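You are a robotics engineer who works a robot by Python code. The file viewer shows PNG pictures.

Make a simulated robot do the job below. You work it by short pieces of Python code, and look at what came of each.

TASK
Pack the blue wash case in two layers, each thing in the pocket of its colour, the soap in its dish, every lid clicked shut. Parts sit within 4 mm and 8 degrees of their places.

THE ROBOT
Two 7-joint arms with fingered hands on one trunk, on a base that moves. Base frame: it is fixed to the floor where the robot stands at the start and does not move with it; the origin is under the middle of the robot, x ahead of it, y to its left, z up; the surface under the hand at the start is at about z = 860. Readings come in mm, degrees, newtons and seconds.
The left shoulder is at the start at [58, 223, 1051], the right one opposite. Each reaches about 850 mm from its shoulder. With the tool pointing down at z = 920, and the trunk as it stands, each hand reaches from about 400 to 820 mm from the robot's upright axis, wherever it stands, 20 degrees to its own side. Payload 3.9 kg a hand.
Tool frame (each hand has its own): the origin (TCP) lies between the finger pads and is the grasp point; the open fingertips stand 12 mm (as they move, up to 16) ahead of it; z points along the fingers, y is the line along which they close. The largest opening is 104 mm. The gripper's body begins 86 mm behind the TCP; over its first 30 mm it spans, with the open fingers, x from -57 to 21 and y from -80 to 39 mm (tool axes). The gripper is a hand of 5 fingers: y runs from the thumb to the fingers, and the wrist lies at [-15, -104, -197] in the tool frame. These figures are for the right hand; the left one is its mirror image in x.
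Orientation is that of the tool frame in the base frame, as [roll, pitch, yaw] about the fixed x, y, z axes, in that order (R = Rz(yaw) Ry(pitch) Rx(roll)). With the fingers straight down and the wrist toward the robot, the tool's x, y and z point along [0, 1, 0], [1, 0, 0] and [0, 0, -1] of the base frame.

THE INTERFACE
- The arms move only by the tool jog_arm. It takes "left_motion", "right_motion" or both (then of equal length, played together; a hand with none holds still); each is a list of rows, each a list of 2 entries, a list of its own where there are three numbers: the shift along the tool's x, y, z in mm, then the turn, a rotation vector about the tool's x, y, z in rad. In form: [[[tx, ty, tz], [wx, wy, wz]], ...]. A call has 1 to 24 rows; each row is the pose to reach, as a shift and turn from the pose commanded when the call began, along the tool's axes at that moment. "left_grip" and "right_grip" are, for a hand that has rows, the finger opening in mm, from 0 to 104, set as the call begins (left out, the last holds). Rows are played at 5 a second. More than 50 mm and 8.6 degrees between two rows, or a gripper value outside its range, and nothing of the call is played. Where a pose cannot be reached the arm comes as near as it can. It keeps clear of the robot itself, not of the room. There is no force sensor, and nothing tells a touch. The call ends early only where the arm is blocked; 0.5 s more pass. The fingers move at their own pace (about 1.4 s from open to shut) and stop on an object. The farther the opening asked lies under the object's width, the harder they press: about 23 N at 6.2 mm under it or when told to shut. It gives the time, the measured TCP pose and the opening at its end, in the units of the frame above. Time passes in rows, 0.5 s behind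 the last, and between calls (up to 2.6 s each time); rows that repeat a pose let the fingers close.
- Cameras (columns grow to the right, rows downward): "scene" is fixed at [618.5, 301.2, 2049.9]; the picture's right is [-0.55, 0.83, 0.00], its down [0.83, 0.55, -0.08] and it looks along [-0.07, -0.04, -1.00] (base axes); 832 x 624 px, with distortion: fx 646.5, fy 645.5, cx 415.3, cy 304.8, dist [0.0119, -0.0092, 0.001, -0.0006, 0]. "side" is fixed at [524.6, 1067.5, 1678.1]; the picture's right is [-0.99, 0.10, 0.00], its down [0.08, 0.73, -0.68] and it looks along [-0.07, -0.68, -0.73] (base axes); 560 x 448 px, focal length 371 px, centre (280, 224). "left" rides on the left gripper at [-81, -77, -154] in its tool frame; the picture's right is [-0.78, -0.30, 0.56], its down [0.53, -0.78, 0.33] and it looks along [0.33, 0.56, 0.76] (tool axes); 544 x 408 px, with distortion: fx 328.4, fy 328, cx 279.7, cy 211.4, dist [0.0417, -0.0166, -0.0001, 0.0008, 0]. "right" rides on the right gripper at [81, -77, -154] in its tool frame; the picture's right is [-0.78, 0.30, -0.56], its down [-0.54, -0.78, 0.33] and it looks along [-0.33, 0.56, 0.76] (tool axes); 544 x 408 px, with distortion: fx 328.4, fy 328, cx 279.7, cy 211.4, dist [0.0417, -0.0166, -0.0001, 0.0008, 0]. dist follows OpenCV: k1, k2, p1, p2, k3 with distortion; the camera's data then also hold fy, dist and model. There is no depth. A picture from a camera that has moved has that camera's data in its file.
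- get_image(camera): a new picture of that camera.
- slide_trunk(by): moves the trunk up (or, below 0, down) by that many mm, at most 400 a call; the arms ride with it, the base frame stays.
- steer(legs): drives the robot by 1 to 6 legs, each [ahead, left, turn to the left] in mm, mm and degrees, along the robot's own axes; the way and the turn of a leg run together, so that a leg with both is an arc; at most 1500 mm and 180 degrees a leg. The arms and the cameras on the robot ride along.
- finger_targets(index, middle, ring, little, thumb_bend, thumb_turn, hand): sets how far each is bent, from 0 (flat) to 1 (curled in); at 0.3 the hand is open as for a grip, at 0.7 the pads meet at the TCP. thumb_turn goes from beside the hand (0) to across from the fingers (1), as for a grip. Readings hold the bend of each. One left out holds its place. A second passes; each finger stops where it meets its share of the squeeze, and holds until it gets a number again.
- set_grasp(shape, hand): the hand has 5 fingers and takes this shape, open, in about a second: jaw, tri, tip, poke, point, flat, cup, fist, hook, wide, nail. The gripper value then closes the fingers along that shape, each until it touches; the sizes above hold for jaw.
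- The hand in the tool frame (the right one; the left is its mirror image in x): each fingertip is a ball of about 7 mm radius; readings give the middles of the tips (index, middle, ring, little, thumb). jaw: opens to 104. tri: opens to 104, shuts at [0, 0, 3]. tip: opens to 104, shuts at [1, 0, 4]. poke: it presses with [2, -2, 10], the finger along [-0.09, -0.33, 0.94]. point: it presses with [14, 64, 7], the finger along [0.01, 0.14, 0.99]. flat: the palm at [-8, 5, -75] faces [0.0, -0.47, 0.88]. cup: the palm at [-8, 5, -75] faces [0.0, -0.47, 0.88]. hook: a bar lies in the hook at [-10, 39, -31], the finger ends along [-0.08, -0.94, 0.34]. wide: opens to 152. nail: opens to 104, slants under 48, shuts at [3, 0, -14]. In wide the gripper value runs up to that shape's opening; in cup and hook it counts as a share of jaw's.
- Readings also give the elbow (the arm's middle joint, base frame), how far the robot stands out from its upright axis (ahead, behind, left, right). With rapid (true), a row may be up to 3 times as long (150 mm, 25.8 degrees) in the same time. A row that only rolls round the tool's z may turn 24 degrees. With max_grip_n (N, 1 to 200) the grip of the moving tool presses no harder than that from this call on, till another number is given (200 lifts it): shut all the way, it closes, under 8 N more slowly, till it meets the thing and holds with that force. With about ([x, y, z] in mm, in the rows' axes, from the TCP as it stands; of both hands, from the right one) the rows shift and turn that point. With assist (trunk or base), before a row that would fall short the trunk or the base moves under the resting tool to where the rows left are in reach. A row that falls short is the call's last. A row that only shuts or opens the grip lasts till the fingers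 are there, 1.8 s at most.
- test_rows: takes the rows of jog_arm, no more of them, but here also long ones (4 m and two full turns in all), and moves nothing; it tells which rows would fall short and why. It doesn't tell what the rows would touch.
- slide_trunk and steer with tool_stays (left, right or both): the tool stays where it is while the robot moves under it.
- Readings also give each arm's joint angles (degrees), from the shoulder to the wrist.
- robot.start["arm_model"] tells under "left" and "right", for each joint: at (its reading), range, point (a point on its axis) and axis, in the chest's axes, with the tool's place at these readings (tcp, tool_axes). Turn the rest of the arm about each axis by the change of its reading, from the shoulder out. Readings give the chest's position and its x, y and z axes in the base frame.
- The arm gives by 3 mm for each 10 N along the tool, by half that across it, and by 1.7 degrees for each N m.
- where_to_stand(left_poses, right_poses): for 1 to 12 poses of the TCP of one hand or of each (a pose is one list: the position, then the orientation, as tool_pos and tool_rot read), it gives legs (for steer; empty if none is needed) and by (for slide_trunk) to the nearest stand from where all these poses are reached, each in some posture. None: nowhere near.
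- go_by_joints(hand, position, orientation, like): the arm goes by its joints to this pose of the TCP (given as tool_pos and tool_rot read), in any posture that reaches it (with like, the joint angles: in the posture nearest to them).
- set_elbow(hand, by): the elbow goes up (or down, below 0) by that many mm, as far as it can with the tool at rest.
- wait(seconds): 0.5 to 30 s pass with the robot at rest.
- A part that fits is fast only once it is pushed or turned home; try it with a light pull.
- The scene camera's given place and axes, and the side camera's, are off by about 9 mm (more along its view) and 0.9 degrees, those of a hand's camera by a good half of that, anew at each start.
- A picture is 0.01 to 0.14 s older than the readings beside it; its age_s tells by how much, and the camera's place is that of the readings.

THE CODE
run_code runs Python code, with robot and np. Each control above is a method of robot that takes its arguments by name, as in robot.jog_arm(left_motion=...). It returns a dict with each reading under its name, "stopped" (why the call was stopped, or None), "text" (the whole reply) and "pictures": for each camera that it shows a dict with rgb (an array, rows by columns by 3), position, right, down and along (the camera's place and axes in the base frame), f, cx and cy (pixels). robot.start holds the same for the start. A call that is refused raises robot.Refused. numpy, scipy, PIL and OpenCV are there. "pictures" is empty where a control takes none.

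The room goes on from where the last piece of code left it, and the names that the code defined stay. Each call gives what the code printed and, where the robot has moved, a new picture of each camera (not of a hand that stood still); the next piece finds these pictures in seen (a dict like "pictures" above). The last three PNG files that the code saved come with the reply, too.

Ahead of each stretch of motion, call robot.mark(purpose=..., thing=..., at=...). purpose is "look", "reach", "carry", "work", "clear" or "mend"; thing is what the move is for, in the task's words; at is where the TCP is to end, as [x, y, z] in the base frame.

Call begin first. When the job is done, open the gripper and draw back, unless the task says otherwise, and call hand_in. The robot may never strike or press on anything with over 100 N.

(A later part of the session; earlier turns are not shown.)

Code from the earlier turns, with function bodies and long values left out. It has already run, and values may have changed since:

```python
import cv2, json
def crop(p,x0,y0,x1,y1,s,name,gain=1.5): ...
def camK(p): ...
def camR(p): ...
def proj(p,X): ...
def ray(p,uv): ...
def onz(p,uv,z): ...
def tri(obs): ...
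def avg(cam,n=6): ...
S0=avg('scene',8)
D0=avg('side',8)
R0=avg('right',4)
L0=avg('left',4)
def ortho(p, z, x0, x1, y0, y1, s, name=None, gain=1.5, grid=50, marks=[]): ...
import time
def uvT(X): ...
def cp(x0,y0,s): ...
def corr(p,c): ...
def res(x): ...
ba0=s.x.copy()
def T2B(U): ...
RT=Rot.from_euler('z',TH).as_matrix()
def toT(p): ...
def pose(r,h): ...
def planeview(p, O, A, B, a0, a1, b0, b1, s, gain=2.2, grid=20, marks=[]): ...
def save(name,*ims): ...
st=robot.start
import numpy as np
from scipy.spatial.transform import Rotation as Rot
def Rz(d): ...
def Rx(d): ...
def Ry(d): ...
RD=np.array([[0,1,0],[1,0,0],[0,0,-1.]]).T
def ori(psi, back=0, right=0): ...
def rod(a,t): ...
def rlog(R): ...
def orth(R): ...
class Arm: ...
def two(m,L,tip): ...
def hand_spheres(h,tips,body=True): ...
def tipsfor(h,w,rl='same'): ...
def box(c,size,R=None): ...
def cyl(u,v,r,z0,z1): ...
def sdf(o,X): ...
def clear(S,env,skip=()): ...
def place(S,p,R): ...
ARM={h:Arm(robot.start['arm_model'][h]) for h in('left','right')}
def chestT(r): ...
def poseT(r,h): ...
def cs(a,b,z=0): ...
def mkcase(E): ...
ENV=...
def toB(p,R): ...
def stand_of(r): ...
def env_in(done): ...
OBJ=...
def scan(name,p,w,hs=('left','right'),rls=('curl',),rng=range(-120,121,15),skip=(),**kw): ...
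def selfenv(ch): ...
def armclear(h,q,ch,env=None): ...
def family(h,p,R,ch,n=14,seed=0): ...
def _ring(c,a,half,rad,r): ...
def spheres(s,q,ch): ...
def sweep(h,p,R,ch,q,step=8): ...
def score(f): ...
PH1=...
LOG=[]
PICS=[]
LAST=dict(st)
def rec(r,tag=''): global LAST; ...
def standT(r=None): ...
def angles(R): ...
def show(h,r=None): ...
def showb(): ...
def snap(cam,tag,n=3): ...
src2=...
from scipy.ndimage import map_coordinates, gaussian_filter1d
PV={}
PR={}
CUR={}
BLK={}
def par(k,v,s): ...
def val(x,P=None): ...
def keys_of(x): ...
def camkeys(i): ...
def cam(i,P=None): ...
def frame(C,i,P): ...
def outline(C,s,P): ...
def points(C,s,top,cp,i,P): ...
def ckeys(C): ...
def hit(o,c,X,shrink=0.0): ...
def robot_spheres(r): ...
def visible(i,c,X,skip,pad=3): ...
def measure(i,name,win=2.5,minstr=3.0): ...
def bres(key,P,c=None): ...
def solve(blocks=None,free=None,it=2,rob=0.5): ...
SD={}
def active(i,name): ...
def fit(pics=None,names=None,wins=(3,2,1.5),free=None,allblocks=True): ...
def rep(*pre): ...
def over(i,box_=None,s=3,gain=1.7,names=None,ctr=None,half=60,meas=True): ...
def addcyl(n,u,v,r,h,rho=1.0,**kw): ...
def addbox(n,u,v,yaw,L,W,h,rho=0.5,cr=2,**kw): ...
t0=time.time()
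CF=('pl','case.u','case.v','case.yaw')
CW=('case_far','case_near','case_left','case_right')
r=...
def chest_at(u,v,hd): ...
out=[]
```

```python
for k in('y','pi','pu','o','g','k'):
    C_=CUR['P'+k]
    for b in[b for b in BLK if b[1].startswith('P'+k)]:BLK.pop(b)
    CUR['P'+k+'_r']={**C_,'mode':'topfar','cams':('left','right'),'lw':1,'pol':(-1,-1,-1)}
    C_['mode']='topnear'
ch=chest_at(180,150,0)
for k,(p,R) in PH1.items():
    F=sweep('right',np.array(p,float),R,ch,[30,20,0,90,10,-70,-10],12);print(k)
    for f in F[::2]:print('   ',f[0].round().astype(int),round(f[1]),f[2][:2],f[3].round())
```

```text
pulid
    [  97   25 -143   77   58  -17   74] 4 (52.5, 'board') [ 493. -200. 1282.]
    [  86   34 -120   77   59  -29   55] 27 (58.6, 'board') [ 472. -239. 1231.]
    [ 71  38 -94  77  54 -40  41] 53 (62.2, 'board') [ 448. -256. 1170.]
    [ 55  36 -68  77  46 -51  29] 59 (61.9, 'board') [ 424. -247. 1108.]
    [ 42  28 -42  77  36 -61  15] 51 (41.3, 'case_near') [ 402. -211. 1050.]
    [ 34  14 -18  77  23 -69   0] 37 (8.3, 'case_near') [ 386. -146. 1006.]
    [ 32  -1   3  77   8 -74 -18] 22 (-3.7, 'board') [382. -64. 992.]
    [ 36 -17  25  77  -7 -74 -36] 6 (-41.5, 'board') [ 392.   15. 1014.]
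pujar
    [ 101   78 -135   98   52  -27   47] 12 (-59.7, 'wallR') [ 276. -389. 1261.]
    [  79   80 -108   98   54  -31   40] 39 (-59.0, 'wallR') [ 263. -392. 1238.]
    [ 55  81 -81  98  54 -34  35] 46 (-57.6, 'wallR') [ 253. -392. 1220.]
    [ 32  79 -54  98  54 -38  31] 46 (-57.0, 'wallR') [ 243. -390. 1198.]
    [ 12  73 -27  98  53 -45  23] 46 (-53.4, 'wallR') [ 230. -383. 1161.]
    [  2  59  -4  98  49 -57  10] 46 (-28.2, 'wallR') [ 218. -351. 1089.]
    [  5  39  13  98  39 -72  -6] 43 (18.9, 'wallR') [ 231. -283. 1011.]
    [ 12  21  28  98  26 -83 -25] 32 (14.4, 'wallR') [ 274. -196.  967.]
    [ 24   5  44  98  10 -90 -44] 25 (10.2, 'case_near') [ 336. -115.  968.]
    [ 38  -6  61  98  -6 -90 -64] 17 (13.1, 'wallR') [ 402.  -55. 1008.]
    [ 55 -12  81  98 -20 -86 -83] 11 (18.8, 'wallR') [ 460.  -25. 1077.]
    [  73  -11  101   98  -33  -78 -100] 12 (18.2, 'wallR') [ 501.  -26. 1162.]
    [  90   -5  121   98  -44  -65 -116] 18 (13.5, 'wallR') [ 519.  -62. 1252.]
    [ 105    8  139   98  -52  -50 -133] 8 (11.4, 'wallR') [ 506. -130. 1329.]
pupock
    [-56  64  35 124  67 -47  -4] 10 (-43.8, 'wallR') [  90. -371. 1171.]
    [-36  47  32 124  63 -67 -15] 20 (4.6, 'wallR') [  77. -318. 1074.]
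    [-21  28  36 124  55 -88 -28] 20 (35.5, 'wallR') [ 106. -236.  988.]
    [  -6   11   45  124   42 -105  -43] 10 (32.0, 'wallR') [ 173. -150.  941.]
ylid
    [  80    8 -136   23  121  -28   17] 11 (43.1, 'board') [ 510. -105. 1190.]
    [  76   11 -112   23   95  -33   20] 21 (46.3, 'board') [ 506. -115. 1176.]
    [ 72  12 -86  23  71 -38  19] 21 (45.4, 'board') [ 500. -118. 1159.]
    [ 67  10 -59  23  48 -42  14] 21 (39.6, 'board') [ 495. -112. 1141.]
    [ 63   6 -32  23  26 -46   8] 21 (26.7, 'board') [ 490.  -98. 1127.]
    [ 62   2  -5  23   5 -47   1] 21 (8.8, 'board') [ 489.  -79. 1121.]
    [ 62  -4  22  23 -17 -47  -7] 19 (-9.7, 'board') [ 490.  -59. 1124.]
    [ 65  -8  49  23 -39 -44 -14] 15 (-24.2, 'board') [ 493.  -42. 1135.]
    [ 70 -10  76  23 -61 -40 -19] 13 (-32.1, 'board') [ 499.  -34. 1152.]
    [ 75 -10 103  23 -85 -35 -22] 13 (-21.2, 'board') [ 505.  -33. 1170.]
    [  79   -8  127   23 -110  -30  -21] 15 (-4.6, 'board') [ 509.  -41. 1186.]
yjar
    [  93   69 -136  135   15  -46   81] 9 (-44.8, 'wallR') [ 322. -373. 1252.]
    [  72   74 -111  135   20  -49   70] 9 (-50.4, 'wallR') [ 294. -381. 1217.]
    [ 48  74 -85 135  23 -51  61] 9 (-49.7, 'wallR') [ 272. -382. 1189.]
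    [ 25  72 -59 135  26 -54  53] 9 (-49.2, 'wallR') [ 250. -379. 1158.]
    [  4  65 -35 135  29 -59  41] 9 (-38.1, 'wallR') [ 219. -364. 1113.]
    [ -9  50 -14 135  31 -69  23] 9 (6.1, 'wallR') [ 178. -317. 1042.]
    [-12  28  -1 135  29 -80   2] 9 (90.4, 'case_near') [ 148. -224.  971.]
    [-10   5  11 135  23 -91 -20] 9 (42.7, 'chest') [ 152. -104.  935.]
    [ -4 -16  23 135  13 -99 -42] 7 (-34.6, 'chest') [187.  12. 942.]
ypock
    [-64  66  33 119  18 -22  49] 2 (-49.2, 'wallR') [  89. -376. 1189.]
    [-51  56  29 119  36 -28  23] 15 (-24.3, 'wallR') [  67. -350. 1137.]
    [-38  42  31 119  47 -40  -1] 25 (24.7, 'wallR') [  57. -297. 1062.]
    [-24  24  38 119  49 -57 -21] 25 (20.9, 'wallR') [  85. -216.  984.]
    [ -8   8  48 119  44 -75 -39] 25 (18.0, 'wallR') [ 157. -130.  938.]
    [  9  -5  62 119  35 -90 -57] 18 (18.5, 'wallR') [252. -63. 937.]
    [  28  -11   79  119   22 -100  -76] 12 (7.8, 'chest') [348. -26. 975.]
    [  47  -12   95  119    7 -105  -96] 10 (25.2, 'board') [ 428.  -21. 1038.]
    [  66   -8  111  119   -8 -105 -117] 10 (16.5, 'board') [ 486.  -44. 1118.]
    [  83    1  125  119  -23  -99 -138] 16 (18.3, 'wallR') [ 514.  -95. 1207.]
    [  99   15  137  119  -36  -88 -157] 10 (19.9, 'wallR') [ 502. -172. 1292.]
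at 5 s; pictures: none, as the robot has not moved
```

```python
for stand in((240,220,-8),(230,200,0),(210,240,8),(250,200,-15),(200,220,15)):
    ch=chest_at(*stand);print(stand,'shoulder',ARM['right'].fk(np.zeros(7),ch)[2][1].round())
    for k,(p,R) in PH1.items():
        F=sweep('right',np.array(p,float),R,ch,[30,20,0,90,10,-70,-10],10)
        print('  ',k,' '.join('%d/%d%s'%(f[0][2],f[2][0],f[2][1][0]) for f in F[::2]),'| m',round(max([f[1] for f in F]+[0])))
```

```text
(240, 220, -8) shoulder [ 220.   -1. 1259.]
   pulid -139/51b -121/54b -100/57b -78/57b -56/55b -35/27c -17/16c 0/-19b 17/-42b | m 61
   pujar -135/4w -112/4w -89/4w -67/5w -44/9w -21/17w -2/18w 12/15w 25/13w 39/11w 53/12w 68/-6b 84/-8b 101/-6b 118/13w 134/11w | m 52
   pupock 40/34w 34/35w 35/33w 41/32w 49/32w | m 29
   ylid -137/60b -117/60b -96/58b -73/53b -50/40b -28/14b -6/-8b 15/-9b 37/-8b 59/-10b 82/-12b 105/2b 127/22b | m 40
   yjar -136/3w -114/3w -93/3w -71/3w -50/5w -29/10w -11/29w 0/81w 9/95c 17/66c 26/12c 37/-45c | m 9
   ypock 33/26w 31/21w 36/19w 43/18w 53/19w 65/19w 77/13c 90/1b 102/-6b 114/13b 125/18w 135/20w | m 34
(230, 200, 0) shoulder [ 241.  -22. 1259.]
   pulid -142/56b -125/59b -104/62b -82/63b -60/61b -39/42c -20/1c -3/-5c 13/-38b 29/-44b | m 54
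   pujar -139/-15w -117/-15w -96/-15w -75/-15w -53/-15w -32/-15w -11/-16w 1/-14w 10/2w 19/18w 29/15w 40/13w 52/8c 65/-7b 80/-26b 95/-29b 110/8b 125/11w 138/11w | m 45
   pupock 46/34w 45/35w 48/33w 54/31w | m 23
   ylid -136/84b -114/84b -91/82b -68/77b -45/61b -23/27b -2/-16b 18/-23b 39/-22b 61/-20b 83/-15b 105/0b 127/34b | m 52
   yjar -139/-16w -117/-16w -96/-16w -75/-16w -53/-16w -32/-16w -11/-17w 0/-9w 6/28w 12/97w 18/85c 26/33c 36/-25c | m 5
   ypock 41/25w 42/21w 48/18w 56/18w 66/18w 78/21w 90/2b | m 28
(210, 240, 8) shoulder [ 252.   22. 1259.]
   pulid -137/53b -117/55b -95/57b -72/57b -49/57b -28/53b -9/11c 6/4c 22/-44b 38/-44b 55/-39b | m 54
   pujar 38/18w 32/19w 35/16w 43/14w 52/12w 63/11w 75/-15b 87/-30b 100/-25b 113/13w 125/11w 135/11w 143/12w | m 47
   pupock 55/33w 58/32w 63/31w 70/32w | m 28
   ylid -141/78b -120/76b -96/73b -73/69b -49/61b -27/31b -5/-7b 14/-30b 35/-29b 55/-30b 76/-29b 98/-24b 119/18b 140/56b | m 53
   yjar 31/48w 29/94w 32/101c 38/64c 47/22c 57/-19c | m 7
   ypock 51/19w 55/18w 63/18w 73/19w 83/19w 94/6c | m 36
(250, 200, -15) shoulder [ 203.  -17. 1259.]
   pulid -142/49b -126/53b -105/56b -84/57b -63/55b -42/29c -23/19c -5/-18b 11/-47b | m 54
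   pujar -137/-8w -115/-7w -92/-6w -69/-4w -46/2w -24/19w -5/17w 9/14w 24/13w 38/11w 54/14w 71/7b 89/4b 108/15w 126/12w 142/11w | m 53
   pupock 33/1w 19/12w 18/35w 23/34w 30/32w 39/31w | m 28
   ylid -138/44b -120/46b -99/45b -77/41b -55/31b -33/15b -10/-2b 11/-16b 34/-19b | m 30
   yjar -143/-7w -124/-9w -104/-9w -82/-7w -61/-1w -40/13w -22/49w -8/97c 2/86c 11/32c 21/-32c | m 10
   ypock 25/-1w 18/4w 15/15w 16/25w 21/21w 29/18w 38/18w 50/18w 63/16c 77/20c 91/6b 105/7b 119/18w 132/19w 143/21w | m 32
(200, 220, 15) shoulder [ 268.    8. 1259.]
   pulid -139/57b -119/59b -97/60b -74/61b -52/61b -30/59b -10/32c 5/-5c 19/-9b 34/-46b 50/-38b 67/-35b 86/-36b 105/-28b 123/10b 140/27b | m 49
   pujar 46/18w 45/18w 49/15w 56/13w 65/5c 76/0b 87/-28b 98/-27b 109/-20b 119/12w 127/11w 133/11w 134/13w | m 42
   pupock 61/33w 66/32w 74/31w | m 26
   ylid -137/93b -114/91b -90/88b -66/84b -43/77b -20/46b 0/1b 19/-30b 38/-28b 58/-25b 78/-30b 99/-23b 119/24b 140/69b | m 61
   yjar 33/53w 34/105c 39/74c 47/32c 57/-9c 69/-39c | m 4
   ypock 56/19w 64/18w 73/18w 84/18w 95/21w 104/-3b | m 32
at 5 s; pictures: none, as the robot has not moved
```

```python
def standC(r=None):
    c=chestT(r or LAST); hd=Rot.from_matrix(c[1]).as_euler('ZYX',degrees=True)[0]; p=c[0]-Rz(hd)@np.array([-28,3.7,0]); return np.array([p[0],p[1],hd])
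def leg(a,b):
    t=b[2]-a[2]; d=Rz(-(a[2]+t/2))[:2,:2]@(np.array(b[:2],float)-a[:2]); d/=np.sinc(np.radians(t)/2/np.pi); return [float(d[0]),float(d[1]),float(t)]
def drive(*stands,**kw):
    a=standC();legs=[]
    for b in stands: legs.append(leg(np.array(a,float),np.array(b,float)));a=b
    r=rec(robot.steer(legs=legs,**kw),'drive');print('now',standC().round(1));return r
print(standC())
r=drive((230,235,-3)); showb(); show('right')
snap('right','stand1');_=snap('left','stand1')
ch=chestT(LAST);q0=np.array(LAST['right_joint angles'])
def jpath(h,q0,q1,ch,n=20,tips=None,verbose=True):
    out=[];tips=tips if tips is not None else LAST[h+'_fingertips']
    for f in np.linspace(0,1,n+1):
        q=q0+(q1-q0)*f;t,R,P_,A=ARM[h].fk(q,ch);S=place(hand_spheres(h,tips),t,R)
        out.append((t.round(),armclear(h,q,ch)[:2],clear(S,{**ENV,**OBJ,**selfenv(ch)})[:2]))
    if verbose:print(*out[::2],sep='\n')
    return out
p1,R1=np.array([745,-60,1150.]),ori(15)
F=sweep('right',p1,R1,ch,[90,40,-90,80,50,-50,40],10)
for f in F[::2]:print('   ',f[0].round().astype(int),round(f[1]),f[2][:2],f[3].round())
q1=min(F,key=lambda f:abs(f[0][2]+88))[0];print(q1);_=jpath('right',q0,q1,ch)
```

```text
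[16.49 78.39 -8.07]
now [230.4 235.5  -3. ]
stand [229.6 234.8  -3.2] chest [ 202.6  240.7 1260.2] [-3.   0.2 -0.2] [-374.0, 17.0] [508.0, 314.0, 580.0, 288.0] t 7.2
right p [ 664.4  290.3 1303.2] ang [-3.  -0.4 -0.4] w 103.8 q [ 122    5  -83   86  -95   96 -100] elb [ 504.  -15. 1437.] clr (72.1, 'chest', 0)
    [ 136   49 -140   98  103  -41   23] 7 (88.9, 'wallR') [ 383. -234. 1412.]
    [ 123   56 -119   98   93  -52   25] 28 (72.7, 'wallR') [ 388. -256. 1361.]
    [107  59 -97  98  85 -62  25] 46 (66.8, 'wallR') [ 395. -265. 1313.]
    [ 91  58 -75  98  78 -71  23] 44 (66.1, 'wallR') [ 405. -264. 1268.]
    [ 75  54 -53  98  71 -81  20] 34 (73.2, 'wallR') [ 418. -252. 1220.]
    [ 63  45 -33  98  61 -92  15] 23 (98.7, 'wallR') [ 437. -224. 1168.]
    [  56   33  -16   98   49 -104    7] 11 (104.5, 'board') [ 460. -173. 1121.]
[ 98.86  58.8  -86.23  98.36  81.81 -66.16  24.06]
(array([ 663.,  288., 1304.]), (72.1, 'chest'), (170.7, 'board'))
(array([ 631.,  333., 1298.]), (85.6, 'chest'), (169.2, 'board'))
(array([ 608.,  367., 1336.]), (98.6, 'chest'), (160.3, 'board'))
(array([ 616.,  376., 1403.]), (110.8, 'chest'), (200.4, 'board'))
(array([ 663.,  348., 1469.]), (122.3, 'chest'), (207.2, 'wallB'))
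(array([ 736.,  285., 1504.]), (133.0, 'chest'), (195.7, 'wallB'))
(array([ 812.,  197., 1489.]), (143.0, 'chest'), (139.6, 'wallB'))
(array([ 863.,  104., 1425.]), (126.1, 'wallR'), (94.4, 'wallB'))
(array([ 869.,   23., 1328.]), (104.3, 'wallR'), (61.7, 'wallB'))
(array([ 827.,  -32., 1227.]), (84.6, 'wallR'), (79.5, 'wallB'))
(array([ 745.,  -60., 1150.]), (67.3, 'wallR'), (112.1, 'board'))
at 7 s; pictures: scene, right, left, side
```

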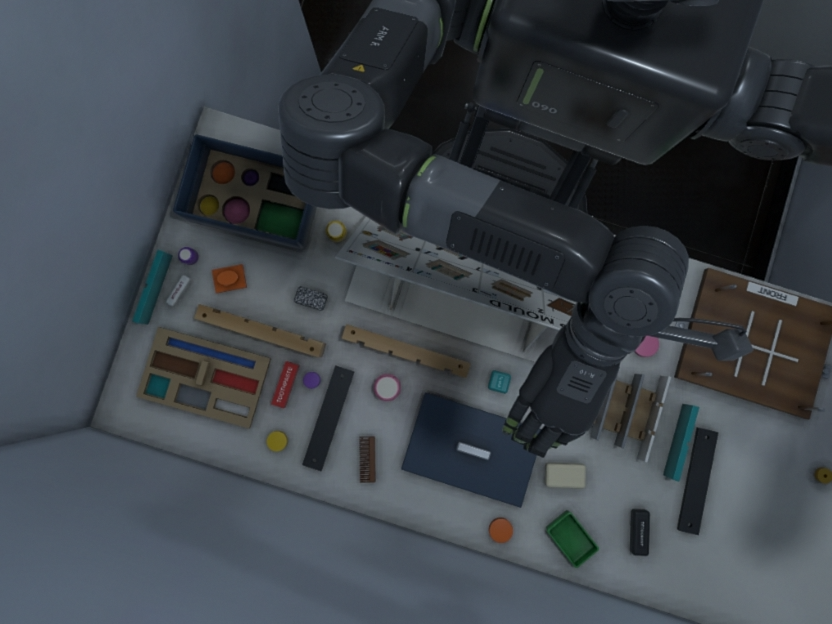

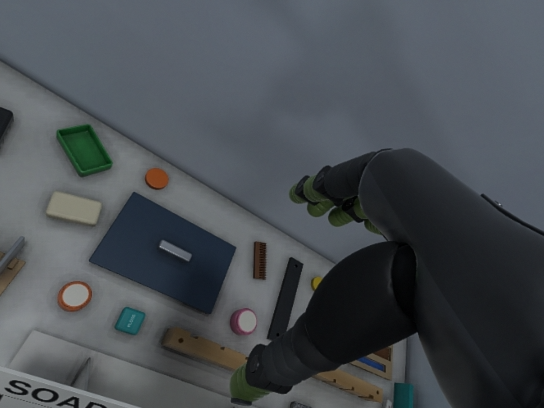

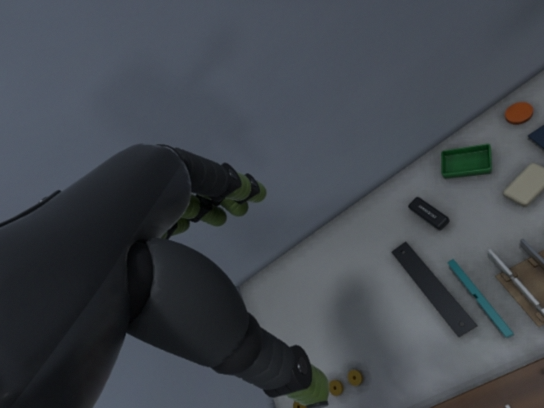

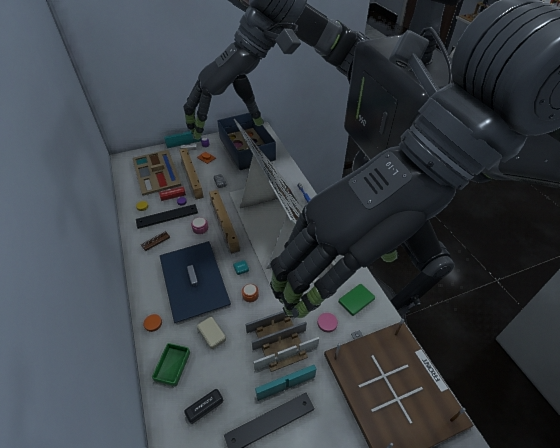

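```python
for p1 in([650,-60,1240],[650,-80,1200],[680,-80,1230]):
  p1=np.array(p1,float);R1=ori(15)
  F=sweep('right',p1,R1,ch,[90,40,-90,80,50,-50,40],10)
  for tj in(-80,-105):
    f=min(F,key=lambda f:abs(f[0][2]-tj));o=jpath('right',q0,f[0],ch,verbose=False);X=np.array([x[0] for x in o]);d=(p1-X[0])/np.linalg.norm(p1-X[0])
    print(p1,f[0].round(),f[1],f[3].round(),'dev',np.linalg.norm(np.cross(X-X[0],d),axis=1).max().round(),min(x[1] for x in o),min(x[2] for x in o))
```

```text
[ 650.  -60. 1240.] [110.  67. -80. 112.  91. -81.  29.] 32.002204679981816 [ 349. -288. 1314.] dev 293.0 (45.9, 'wallR') (114.6, 'board')
[ 650.  -60. 1240.] [ 128.   67. -102.  112.   95.  -73.   29.] 32.004527756450884 [ 331. -287. 1347.] dev 275.0 (46.2, 'wallR') (114.6, 'board')
[ 650.  -80. 1200.] [106.  72. -82. 114.  88. -75.  26.] 29.7504527154678 [ 328. -298. 1296.] dev 276.0 (36.3, 'wallR') (92.0, 'board')
[ 650.  -80. 1200.] [ 125.   72. -104.  114.   92.  -69.   26.] 29.751896175119654 [ 316. -296. 1326.] dev 264.0 (36.1, 'wallR') (92.0, 'board')
[ 680.  -80. 1230.] [108.  66. -81. 106.  90. -78.  23.] 37.18007510996024 [ 356. -285. 1310.] dev 298.0 (48.4, 'wallR') (108.0, 'wallB')
[ 680.  -80. 1230.] [ 126.   66. -104.  106.   95.  -70.   23.] 38.436079152055086 [ 340. -284. 1346.] dev 281.0 (48.7, 'wallR') (113.0, 'wallB')
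at 7 s; pictures: none, as the robot has not moved
```

```python
def gbj(h,p,R,like):
    a,b=toB(np.array(p,float),R); r=rec(robot.go_by_joints(hand=h,position=a,orientation=b,like=[float(x) for x in like]),'gbj'); show(h); return r
robot.mark(purpose='reach',thing='purple lid',at=list(T2B([771,-38,874])[0]))
try:
    r=gbj('right',[650,-60,1240],ori(15),[119,67,-91,112,93,-77,29]); showb(); print(r['text'][:200])
    _=snap('right','gbj')
except robot.Refused as e: print('refused',e)
```

```text
right p [ 649.9  -59.8 1239.7] ang [15.2  0.   0. ] w 103.9 q [115  67 -86 112  92 -78  29] elb [ 346. -289. 1324.] clr (42.6, 'wallR', 14)
stand [229.5 234.8  -3.2] chest [ 200.2  235.2 1261.4] [-3.   0.1 -0. ] [-374.0, 17.0] [513.0, 316.0, 576.0, 585.0] t 12.0
clock: 12.0
left_tool_pos: [441.6, 847.0, 1378.0]
left_tool_rot: [-179.9, 0.1, 102.9]
left_gripper_width: 103.7
left_shape: jaw
left_bend: [0.3, 0.3, 0.3, 0.3, 0.3, 0.97]
left_fingertips: [[-5.3, 57.8
at 12 s; pictures: scene, right, left, side
```

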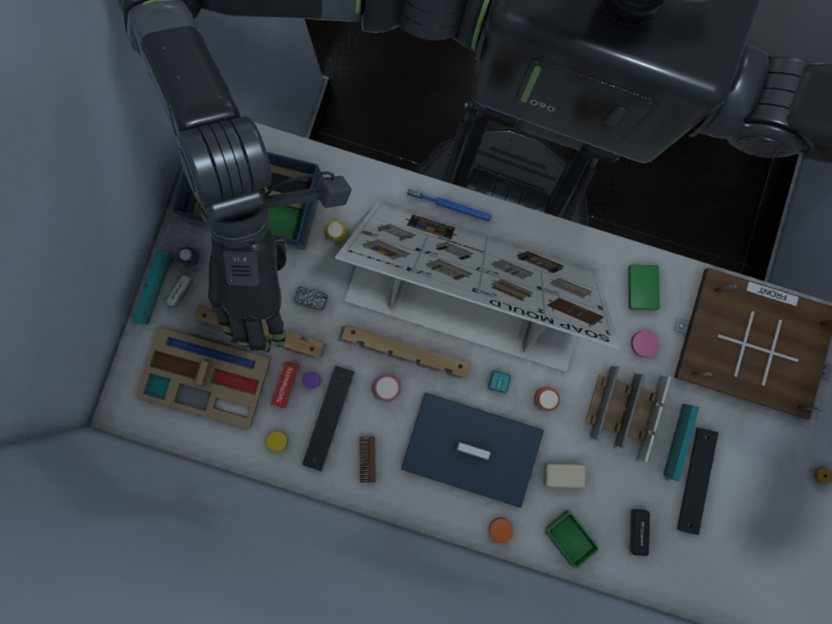

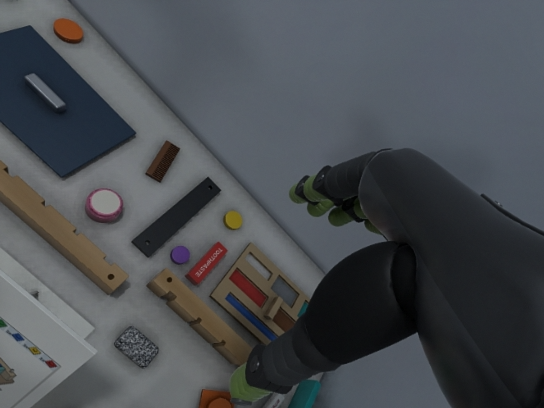

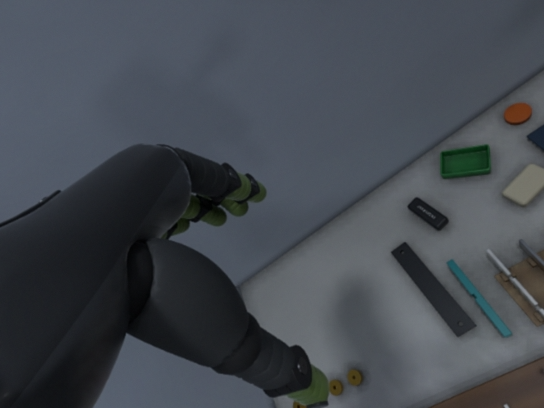

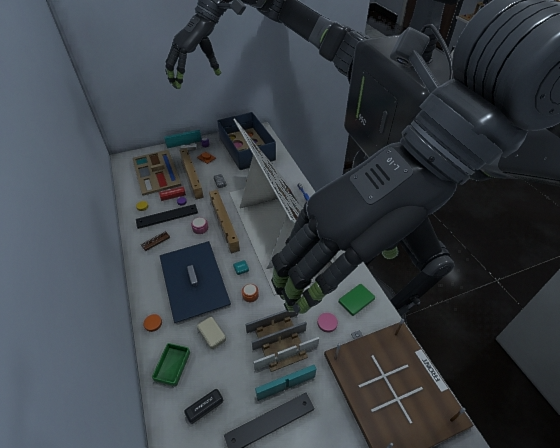

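```python
src3=r'''
CMD={}
def sync(h): CMD[h]=poseT(LAST,h)
def mkpath(p0,R0,wps,v=38,w=7.0,vend=8,blend=45,v0=14):
    # wps: list of (p,R); corners rounded; returns poses, one per row
    Pn=[np.array(p0,float)]+[np.array(x[0],float) for x in wps];Rn=[R0]+[x[1] for x in wps]
    rv=[Rot.from_matrix(Rn[i].T@Rn[i+1]).as_rotvec() for i in range(len(wps))]
    Ls=[max(np.linalg.norm(Pn[i+1]-Pn[i]),np.degrees(np.linalg.norm(rv[i]))*v/w,1e-3) for i in range(len(wps))];cum=np.r_[0,np.cumsum(Ls)]
    def lin(s):
        i=int(np.clip(np.searchsorted(cum,s,'right')-1,0,len(Ls)-1));f=(s-cum[i])/Ls[i]
        return Pn[i]+(Pn[i+1]-Pn[i])*f,Rn[i]@Rot.from_rotvec(rv[i]*f).as_matrix()
    def at(s):
        for i in range(1,len(Ls)):
            b=min(blend,Ls[i-1]/2,Ls[i]/2)
            if abs(s-cum[i])<b:
                t=(s-cum[i]+b)/(2*b);a=lin(cum[i]-b+t*b);c=lin(cum[i]+t*b)
                return a[0]*(1-t)+c[0]*t,a[1]@Rot.from_rotvec(Rot.from_matrix(a[1].T@c[1]).as_rotvec()*t).as_matrix()
        return lin(s)
    tot=cum[-1]
    for n in range(1,200):
        k=np.arange(n);stp=np.minimum(np.minimum(v0+14*k,v),vend*1.8**np.minimum(n-1-k,10))
        if stp.sum()>=tot-1e-6:break
    return [at(s) for s in np.cumsum(stp)*tot/stp.sum()]
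def simulate(h,poses,ch=None,q=None,tips=None,held=None,skip=()):
    ch=ch or chestT(LAST);q=np.array(LAST[h+'_joint angles'] if q is None else q,float);tips=LAST[h+'_fingertips'] if tips is None else tips
    HS=hand_spheres(h,tips);E={**ENV,**OBJ};o='left' if h=='right' else 'right';res=[]
    po,Ro=poseT(LAST,o);OS=np.vstack([place(hand_spheres(o,LAST[o+'_fingertips']),po,Ro),ARM[o].spheres(LAST[o+'_joint angles'],chestT(LAST))])
    for p,R in poses:
        q,e=ARM[h].ik(p,R,ch,q,it=30,wc=0);S=place(HS,p,R);AS=ARM[h].spheres(q,ch);al=np.vstack([S,AS])
        oth=(np.linalg.norm(al[:,None,:3]-OS[None,:,:3],axis=2)-al[:,None,3]-OS[None,:,3]).min()
        res.append(dict(q=q,e=e,arm=armclear(h,q,ch,E),hand=clear(S,E,skip),held=clear(place(held,p,R),E,skip) if held is not None else(999,'',0),oth=oth,m=np.minimum(q-ARM[h].rng[:,0],ARM[h].rng[:,1]-q).min()))
    return res
def summ(res):
    f=lambda k:min((r[k][0],r[k][1],i) for i,r in enumerate(res))
    print('rows',len(res),'ikerr %.1f'%max(r['e'] for r in res),'margin %.0f'%min(r['m'] for r in res),'arm',f('arm'),'hand',f('hand'),'held',f('held'),'other %.0f'%min(r['oth'] for r in res),'qend',res[-1]['q'].round().astype(int))
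def rows_of(h,poses):
    p0,R0=CMD[h];return [[list(map(float,R0.T@(p-p0))),list(map(float,Rot.from_matrix(R0.T@R).as_rotvec()))] for p,R in poses]
def play(h,poses,grip=None,quiet=False,**kw):
    while poses:
        n=len(poses) if len(poses)<=24 else(len(poses)+1)//2 if len(poses)<=48 else 24
        part,poses=poses[:n],poses[n:];a={h+'_motion':rows_of(h,part)}
        if grip is not None:a[h+'_grip']=float(grip)
        r=rec(robot.jog_arm(**a,**kw),'jog');grip=None
        if r.get('stopped'):
            sync(h);show(h);raise RuntimeError('stopped: '+str(r['stopped']))
        CMD[h]=part[-1]
    if not quiet:show(h);print('   lag',(poseT(LAST,h)[0]-CMD[h][0]).round(2),np.degrees(Rot.from_matrix(poseT(LAST,h)[1]@CMD[h][1].T).as_rotvec()).round(2))
    return r
def plan(h,wps,tips=None,held=None,skip=(),**kw):
    ps=mkpath(*CMD[h],wps,**kw);summ(simulate(h,ps,tips=tips,held=held,skip=skip));return ps
def rel(h,d,n=1,**kw):
    p,R=CMD[h];return play(h,[(p+np.array(d,float)*(k+1)/n,R) for k in range(n)],**kw)
def tips(h): print(h,'bend',LAST[h+'_bend'],'tips',LAST[h+'_fingertips'],'w',LAST[h+'_gripper_width'])
def mark(purpose,thing,p): robot.mark(purpose=purpose,thing=thing,at=[float(x) for x in T2B(p)[0]])
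'''
open('mov.py','w').write(src3); exec(src3)
fit(wins=(2.5,1.5)); rep('right','T','pulid','ylid')
r=rec(robot.set_grasp(shape='tri',hand='right'),'tri'); tips('right')
CMD['right']=(np.array([650,-60,1240.]),ori(15))
ps=plan('right',[([745,-55,1080],ori(15)),([772,-36,945],ori(15))],tips=tipsfor('right',44,'curl'))
print(robot.test_rows(right_motion=rows_of('right',ps))['text'][:150])
play('right',ps,grip=44);tips('right');_=snap('right','pulid_hi')
```

```text
right.0=-1.21(1.17) 1=-0.72(0.99) 2=-4.65(1.33) 3=-0.21(0.06) 4=-0.26(0.06) 5=-0.13(0.07)
T.z=861.70(1.51)
pulid.u=769.60(0.95) v=-36.07(0.88) r=14.80(0.09) h=11.22(0.41)
ylid.u=890.74(0.99) v=-61.93(0.94) r=17.09(0.11) h=10.48(0.43)
right bend [0.31, 0.3, 0.92, 0.92, 0.3, 0.97] tips [[8.6, 57.8, 3.3], [-8.0, 58.8, 3.5], [-25.3, -7.6, -49.9], [-36.6, -9.1, -54.7], [0.3, -59.0, 1.8]] w 102.0
rows 12 ikerr 0.0 margin 32 arm (43.7, 'wallR', 0) hand (31.2, 'bar1', 11) held (999, '', 0) other 336 qend [  83   50 -101   91   63  -41   36]
every row is in reach
right fingertips at the last pose, as now bent (base frame): [[798.0, 215.0, 942.0], [807.0, 201.0, 941.0], [758.0, 153.0, 995.0
right p [772.8 -36.4 945.3] ang [15.2 -0.1 -0. ] w 43.0 q [  82   51 -100   91   64  -41   35] elb [ 433. -241. 1229.] clr (57.0, 'board', 25)
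   lag [ 0.8  -0.42  0.3 ] [-0.03  0.1   0.2 ]
right bend [0.53, 0.53, 0.95, 0.96, 0.54, 1.0] tips [[8.2, 28.8, 4.2], [-8.6, 29.0, 4.0], [-24.6, -7.3, -55.5], [-35.9, -8.5, -61.4], [-0.2, -30.7, 3.1]] w 43.0
at 16 s; pictures: scene, right, side
```

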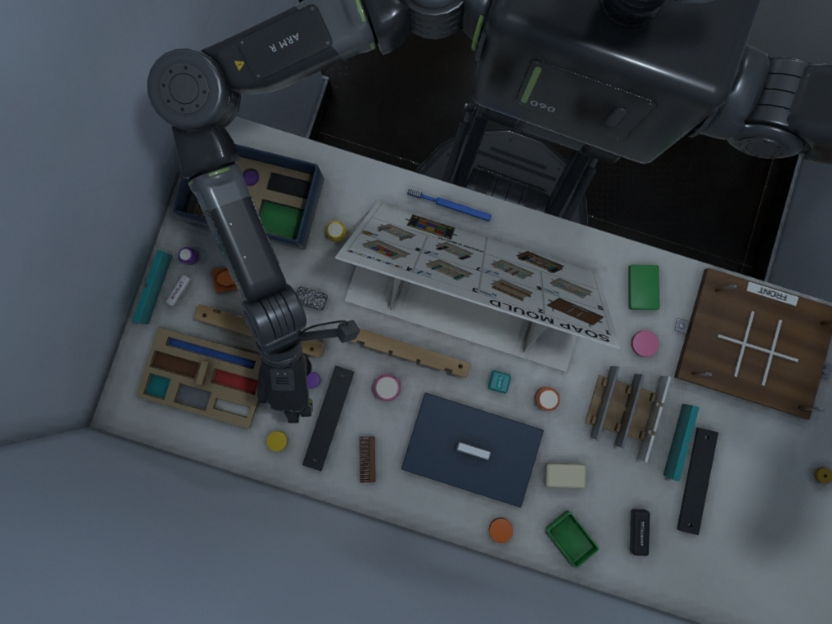

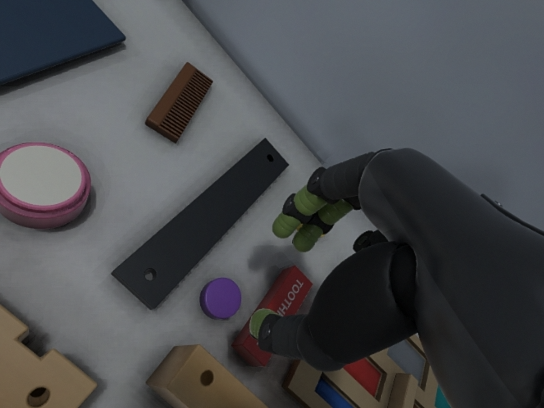

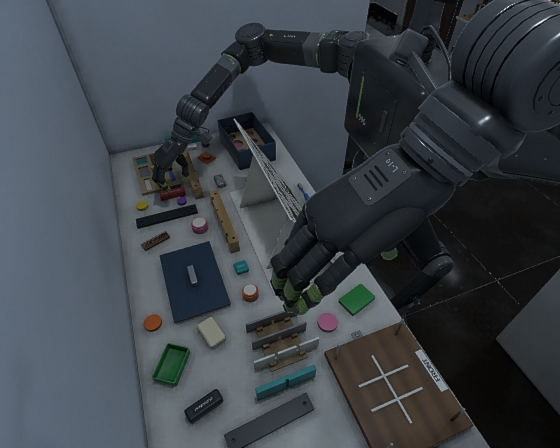

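```python
def drawS(im,i,S,box_,s,col=(255,255,0)):
    c=cam(i);x0,y0=box_[:2]
    for x in S:
        d=x[:3]-c['position'];n=np.linalg.norm(d);a=np.cross(d,[.3,.2,.9]);a/=np.linalg.norm(a);b=np.cross(d/n,a);t=np.linspace(0,2*np.pi,25)[:,None]
        q=proj(c,x[:3]+x[3]*(np.cos(t)*a+np.sin(t)*b));cv2.polylines(im,[np.round(((q-[x0,y0]+.5)*s-.5)*16).astype(np.int32)],True,col,1,cv2.LINE_AA,4)
    return im
def tipS(i,h,idx=(0,1,4)):
    r=PICS[i]['read'];p,R=poseT(r,h);T=np.array(r[h+'_fingertips'])[list(idx)];return place(np.c_[T,np.full(len(T),7.)],p,R)
fit(wins=(3,2,1.5)); rep('right','T','pulid','pijar','paste','blk1')
bx=(0,120,400,400);save('a.png',drawS(over(-1,bx,3.6,2.0),-1,tipS(-1,'right'),bx,3.6))
```

```text
right.0=-0.69(1.08) 1=-0.87(0.93) 2=-3.77(1.29) 3=-0.11(0.06) 4=-0.19(0.06) 5=-0.13(0.07)
T.z=861.94(1.50)
pulid.u=768.33(0.88) v=-36.02(0.80) r=14.82(0.09) h=10.89(0.42)
pijar.u=740.60(0.80) v=96.77(0.75) r=23.95(0.07) h=26.86(0.21) rd=18.83(0.05)
paste.u=789.31(0.91) v=-77.18(0.82) yaw=-0.54(0.21) L=80.23(0.32) W=22.50(0.20) h=25.12(0.42)
blk1.u=823.47(0.85) v=12.81(0.79) yaw=-0.66(0.09) L=184.24(0.32) W=35.74(0.13) h=9.65(0.27)
at 16 s; pictures: a.png
```

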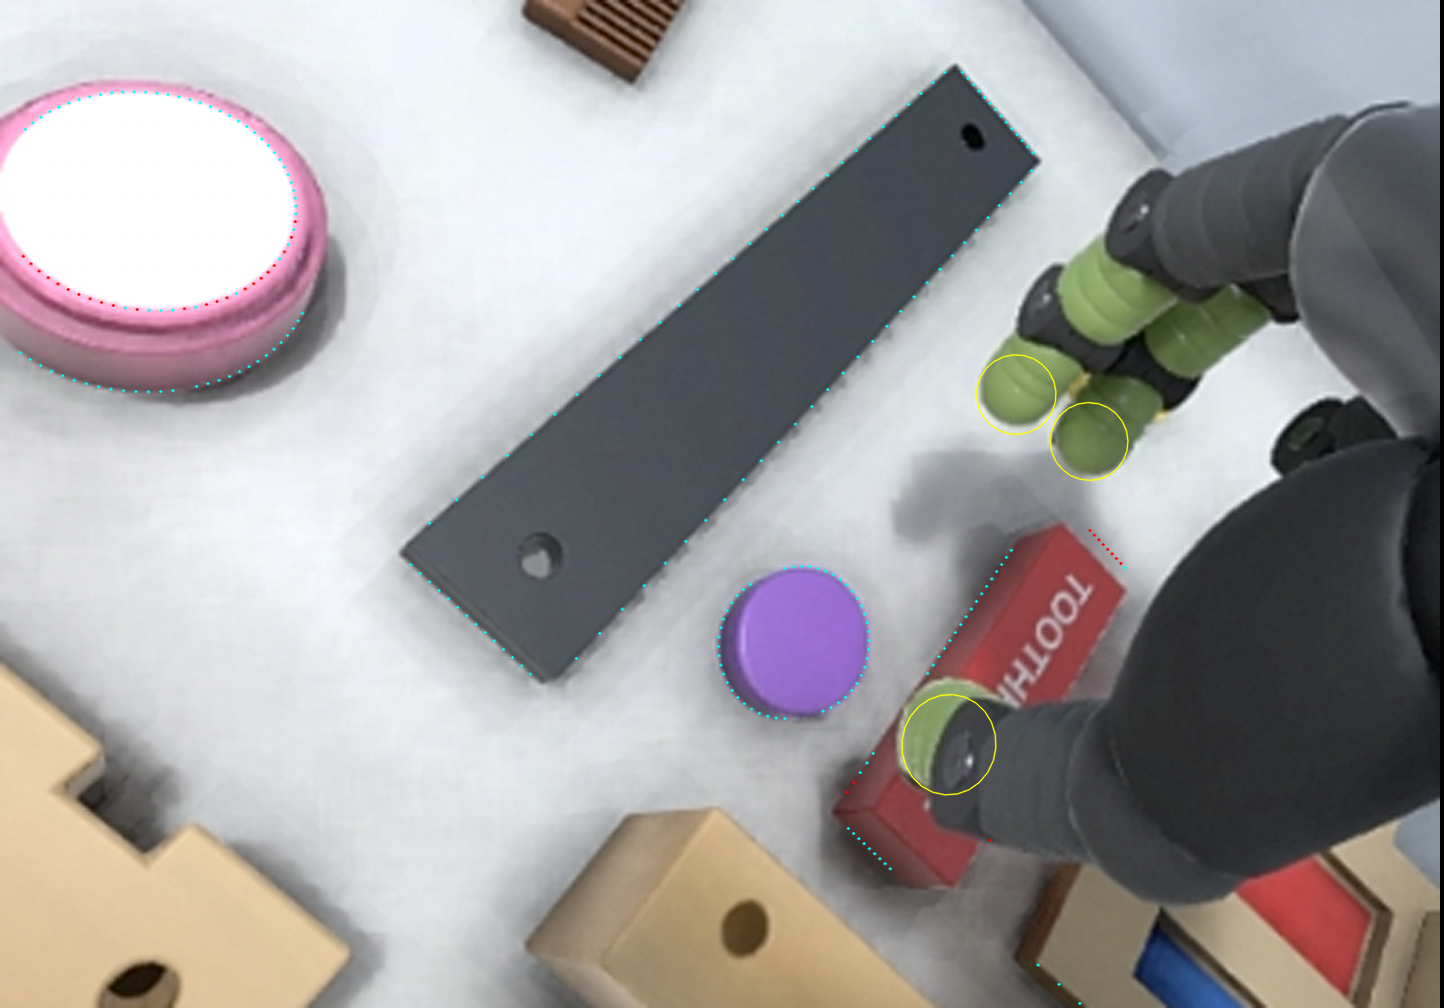

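```python
_points0=points
def points(C,s,top,cp,i,P):
    if 'ball' not in C:return _points0(C,s,top,cp,i,P)
    h,j=C['ball'];r=PICS[i]['read'];p,R=poseT(r,h);t=np.array(r[h+'_fingertips'][j]);c=p+R@t
    d=c-cp;n=np.linalg.norm(d);d=d/n;ax=R@np.array([0,-0.35 if t[1]<45 else 0.1,1.]);a=ax-d*(ax@d);a/=np.linalg.norm(a);b=np.cross(d,a)
    th=(s-np.pi)*0.42;M=np.cos(th)[:,None]*a+np.sin(th)[:,None]*b;T=np.cross(d,M)
    return c+M*P['tip.r'],T,M
_vis0=visible
def visible(i,c,X,skip,pad=3):
    if 'BALL' in skip:return np.ones(len(X),bool)
    return _vis0(i,c,X,skip,pad)
par('tip.r',6.8,0.4)
for h in('left','right'):
    CUR['tip'+h]=dict(ball=(h,0),fr=('tool',h,np.eye(3),0,0,0,0,0,0),u=0,v=0,z1=0,r='tip.r',mode='top',own=('BALL',),cams=(h,),pol=(0.3,0.7,-1),sig=0.5,t=(0,15))
CUR['paste']['sig']=1.5
for b in BLK:
    if b[1]=='paste':BLK[b]['sig']*=6
print(len(PICS)); fit(wins=(3,2,1.5)); rep('right','left','T','pulid','tip')
bx=(250,160,350,260);save('a.png',over(-1,bx,5,2.0),over(2,bx,5,2.0),over(3,(200,150,300,250),5,2.0))
# hand model update: three-segment fingers, tighter curl
def tipsfor(h,w,rl='curl'):
    y=w/2+7.3
    T=np.array([[8.3,y,4.2],[-8.5,y,4],[-25,-7.3,-54],[-36,-8.5,-60],[0,-y-1.5,3]],float)
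    if rl=='flat':T[2]=[-29,98,-33];T[3]=[-45,82,-45]
    if h=='left':T[:,0]*=-1
    return T
r=PICS[-1]['read'];p,R=poseT(r,'right');S=place(hand_spheres('right',r['right_fingertips']),p,R)
bx=(220,100,544,408);a=drawS(over(-1,bx,3,2.0,names=[]),-1,S[:44],bx,3)
_=snap('side','pulid_hi');bx=(140,90,230,200);b=drawS(over(-1,bx,8,2.5,names=[]),-1,S[:56],bx,8)
save('b.png',a,b)
```

```text
14
right.0=-1.23(0.26) 1=0.15(0.22) 2=-3.18(0.58) 3=-0.12(0.05) 4=-0.22(0.05) 5=-0.16(0.05)
left.0=4.83(0.27) 1=3.61(0.27) 2=2.91(0.64) 3=-0.53(0.06) 4=0.06(0.05) 5=-0.60(0.05)
T.z=861.16(0.64)
pulid.u=767.99(0.43) v=-36.53(0.25) r=14.89(0.08) h=10.38(0.41)
tip.r=6.40(0.13)
at 16 s; pictures: a.png, b.png
```

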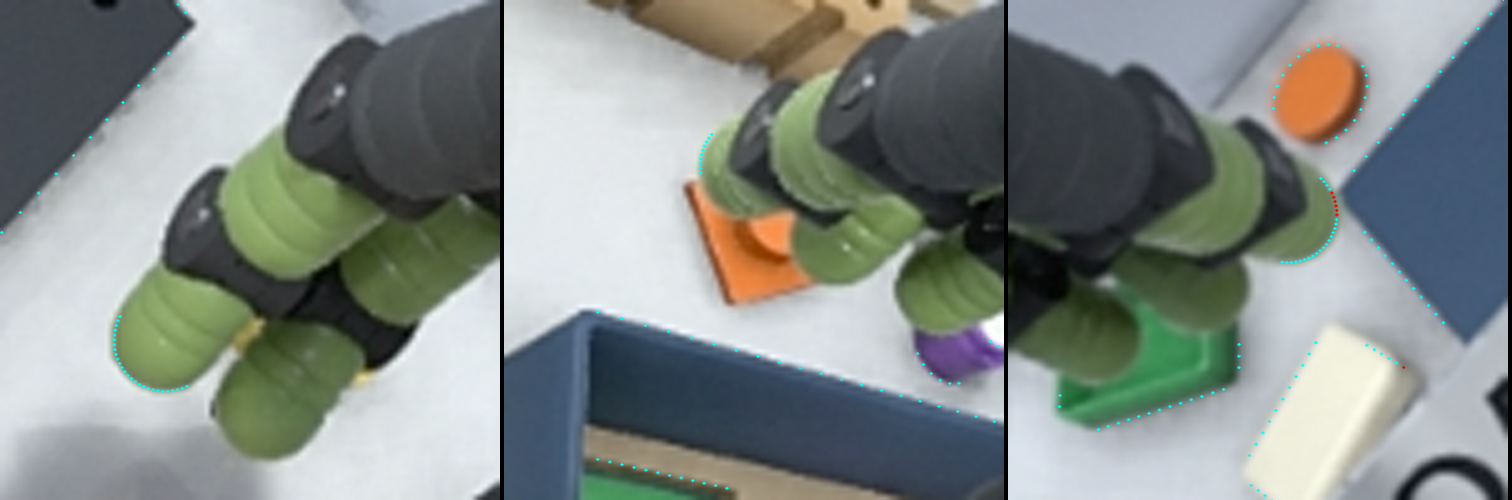

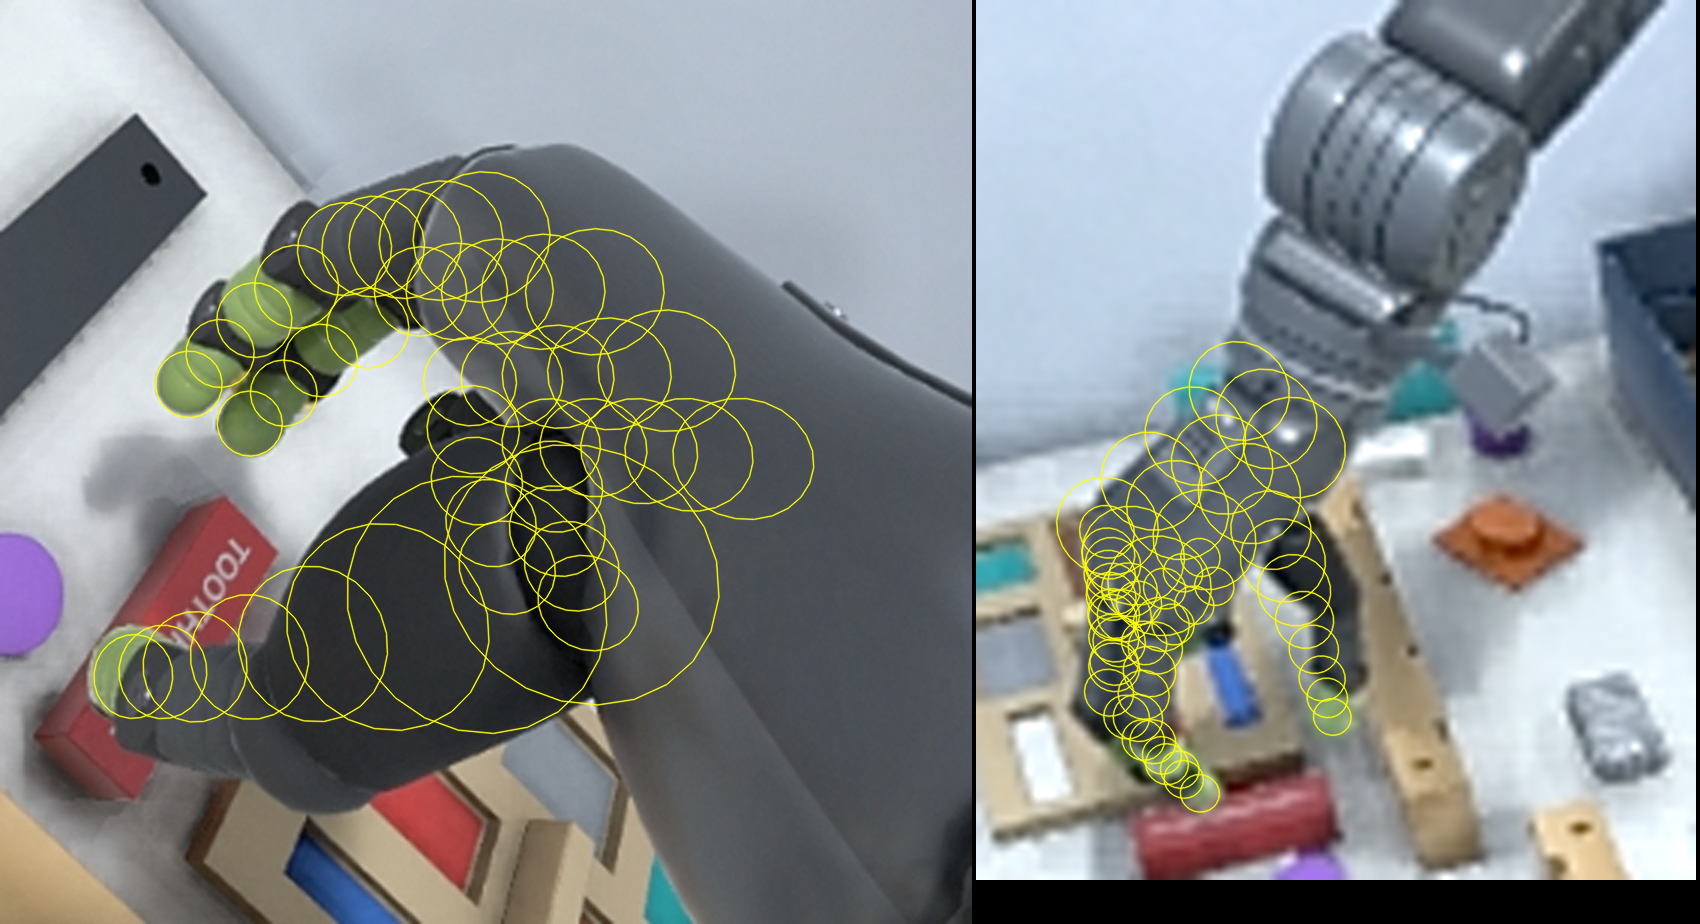

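```python
def onx(i,h,uv,x):
    c=cam(i);p,R=poseT(PICS[i]['read'],h);o=R.T@(c['position']-p);d=ray(c,uv)@R;return o+d*((x-o[0])/d[:,:1])
ih=13
for x in(12,15,18):
    a=onx(ih,'right',[[318.3,178.3],[289.7,202]],x);b=onx(2,'right',[[321,178.5],[301.2,186.5]],x)
    print(x,'w43',a[:,1:].ravel(),np.linalg.norm(a[0]-a[1]).round(1),np.linalg.norm(a[1,1:]-[28.8,4.2]).round(1),'open',b[:,1:].ravel(),np.linalg.norm(b[0]-b[1]).round(1),np.linalg.norm(b[1,1:]-[58.1,2.7]).round(1))
for x in(6,9,12,15):
    a=onx(ih,'right',[[267.5,330.5]],x);b=onx(2,'right',[[254.5,362]],x)
    print('thumb',x,a[0,1:],np.linalg.norm(a[0,1:]-[-30.7,3.1]).round(1),b[0,1:],np.linalg.norm(b[0,1:]-[-59,1.8]).round(1))
D8=avg('side',12);PICS[14]['rgb']=D8['rgb']
p,R=poseT(LAST,'right');ft=np.array(LAST['right_fingertips'])
a=planeview(cam(14),p+4*R[:,0],R[:,1],R[:,2],-100,90,-140,30,4,3.0,marks=ft[[0,4],1:])
b=planeview(cam(13),p+0*R[:,0],R[:,1],R[:,2],-100,90,-140,30,4,3.0,marks=ft[[4],1:])
save('a.png',a,b)
```

```text
12 w43 [ 51.12 -27.1   44.87  -1.08] 26.8 16.9 open [ 46.01 -32.44  50.95 -11.78] 21.2 16.1
15 w43 [ 45.75 -32.34  39.76  -7.39] 25.7 15.9 open [ 40.65 -37.64  45.39 -17.86] 20.3 24.2
18 w43 [ 40.39 -37.58  34.65 -13.69] 24.6 18.8 open [ 35.3  -42.85  39.82 -23.94] 19.4 32.3
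thumb 6 [-37.45 -13.5 ] 17.9 [-52.94 -13.26] 16.2
thumb 9 [-39.06 -18.86] 23.5 [-54.01 -18.81] 21.2
thumb 12 [-40.66 -24.22] 29.1 [-55.08 -24.35] 26.4
thumb 15 [-42.26 -29.57] 34.7 [-56.15 -29.9 ] 31.8
at 16 s; pictures: a.png
```

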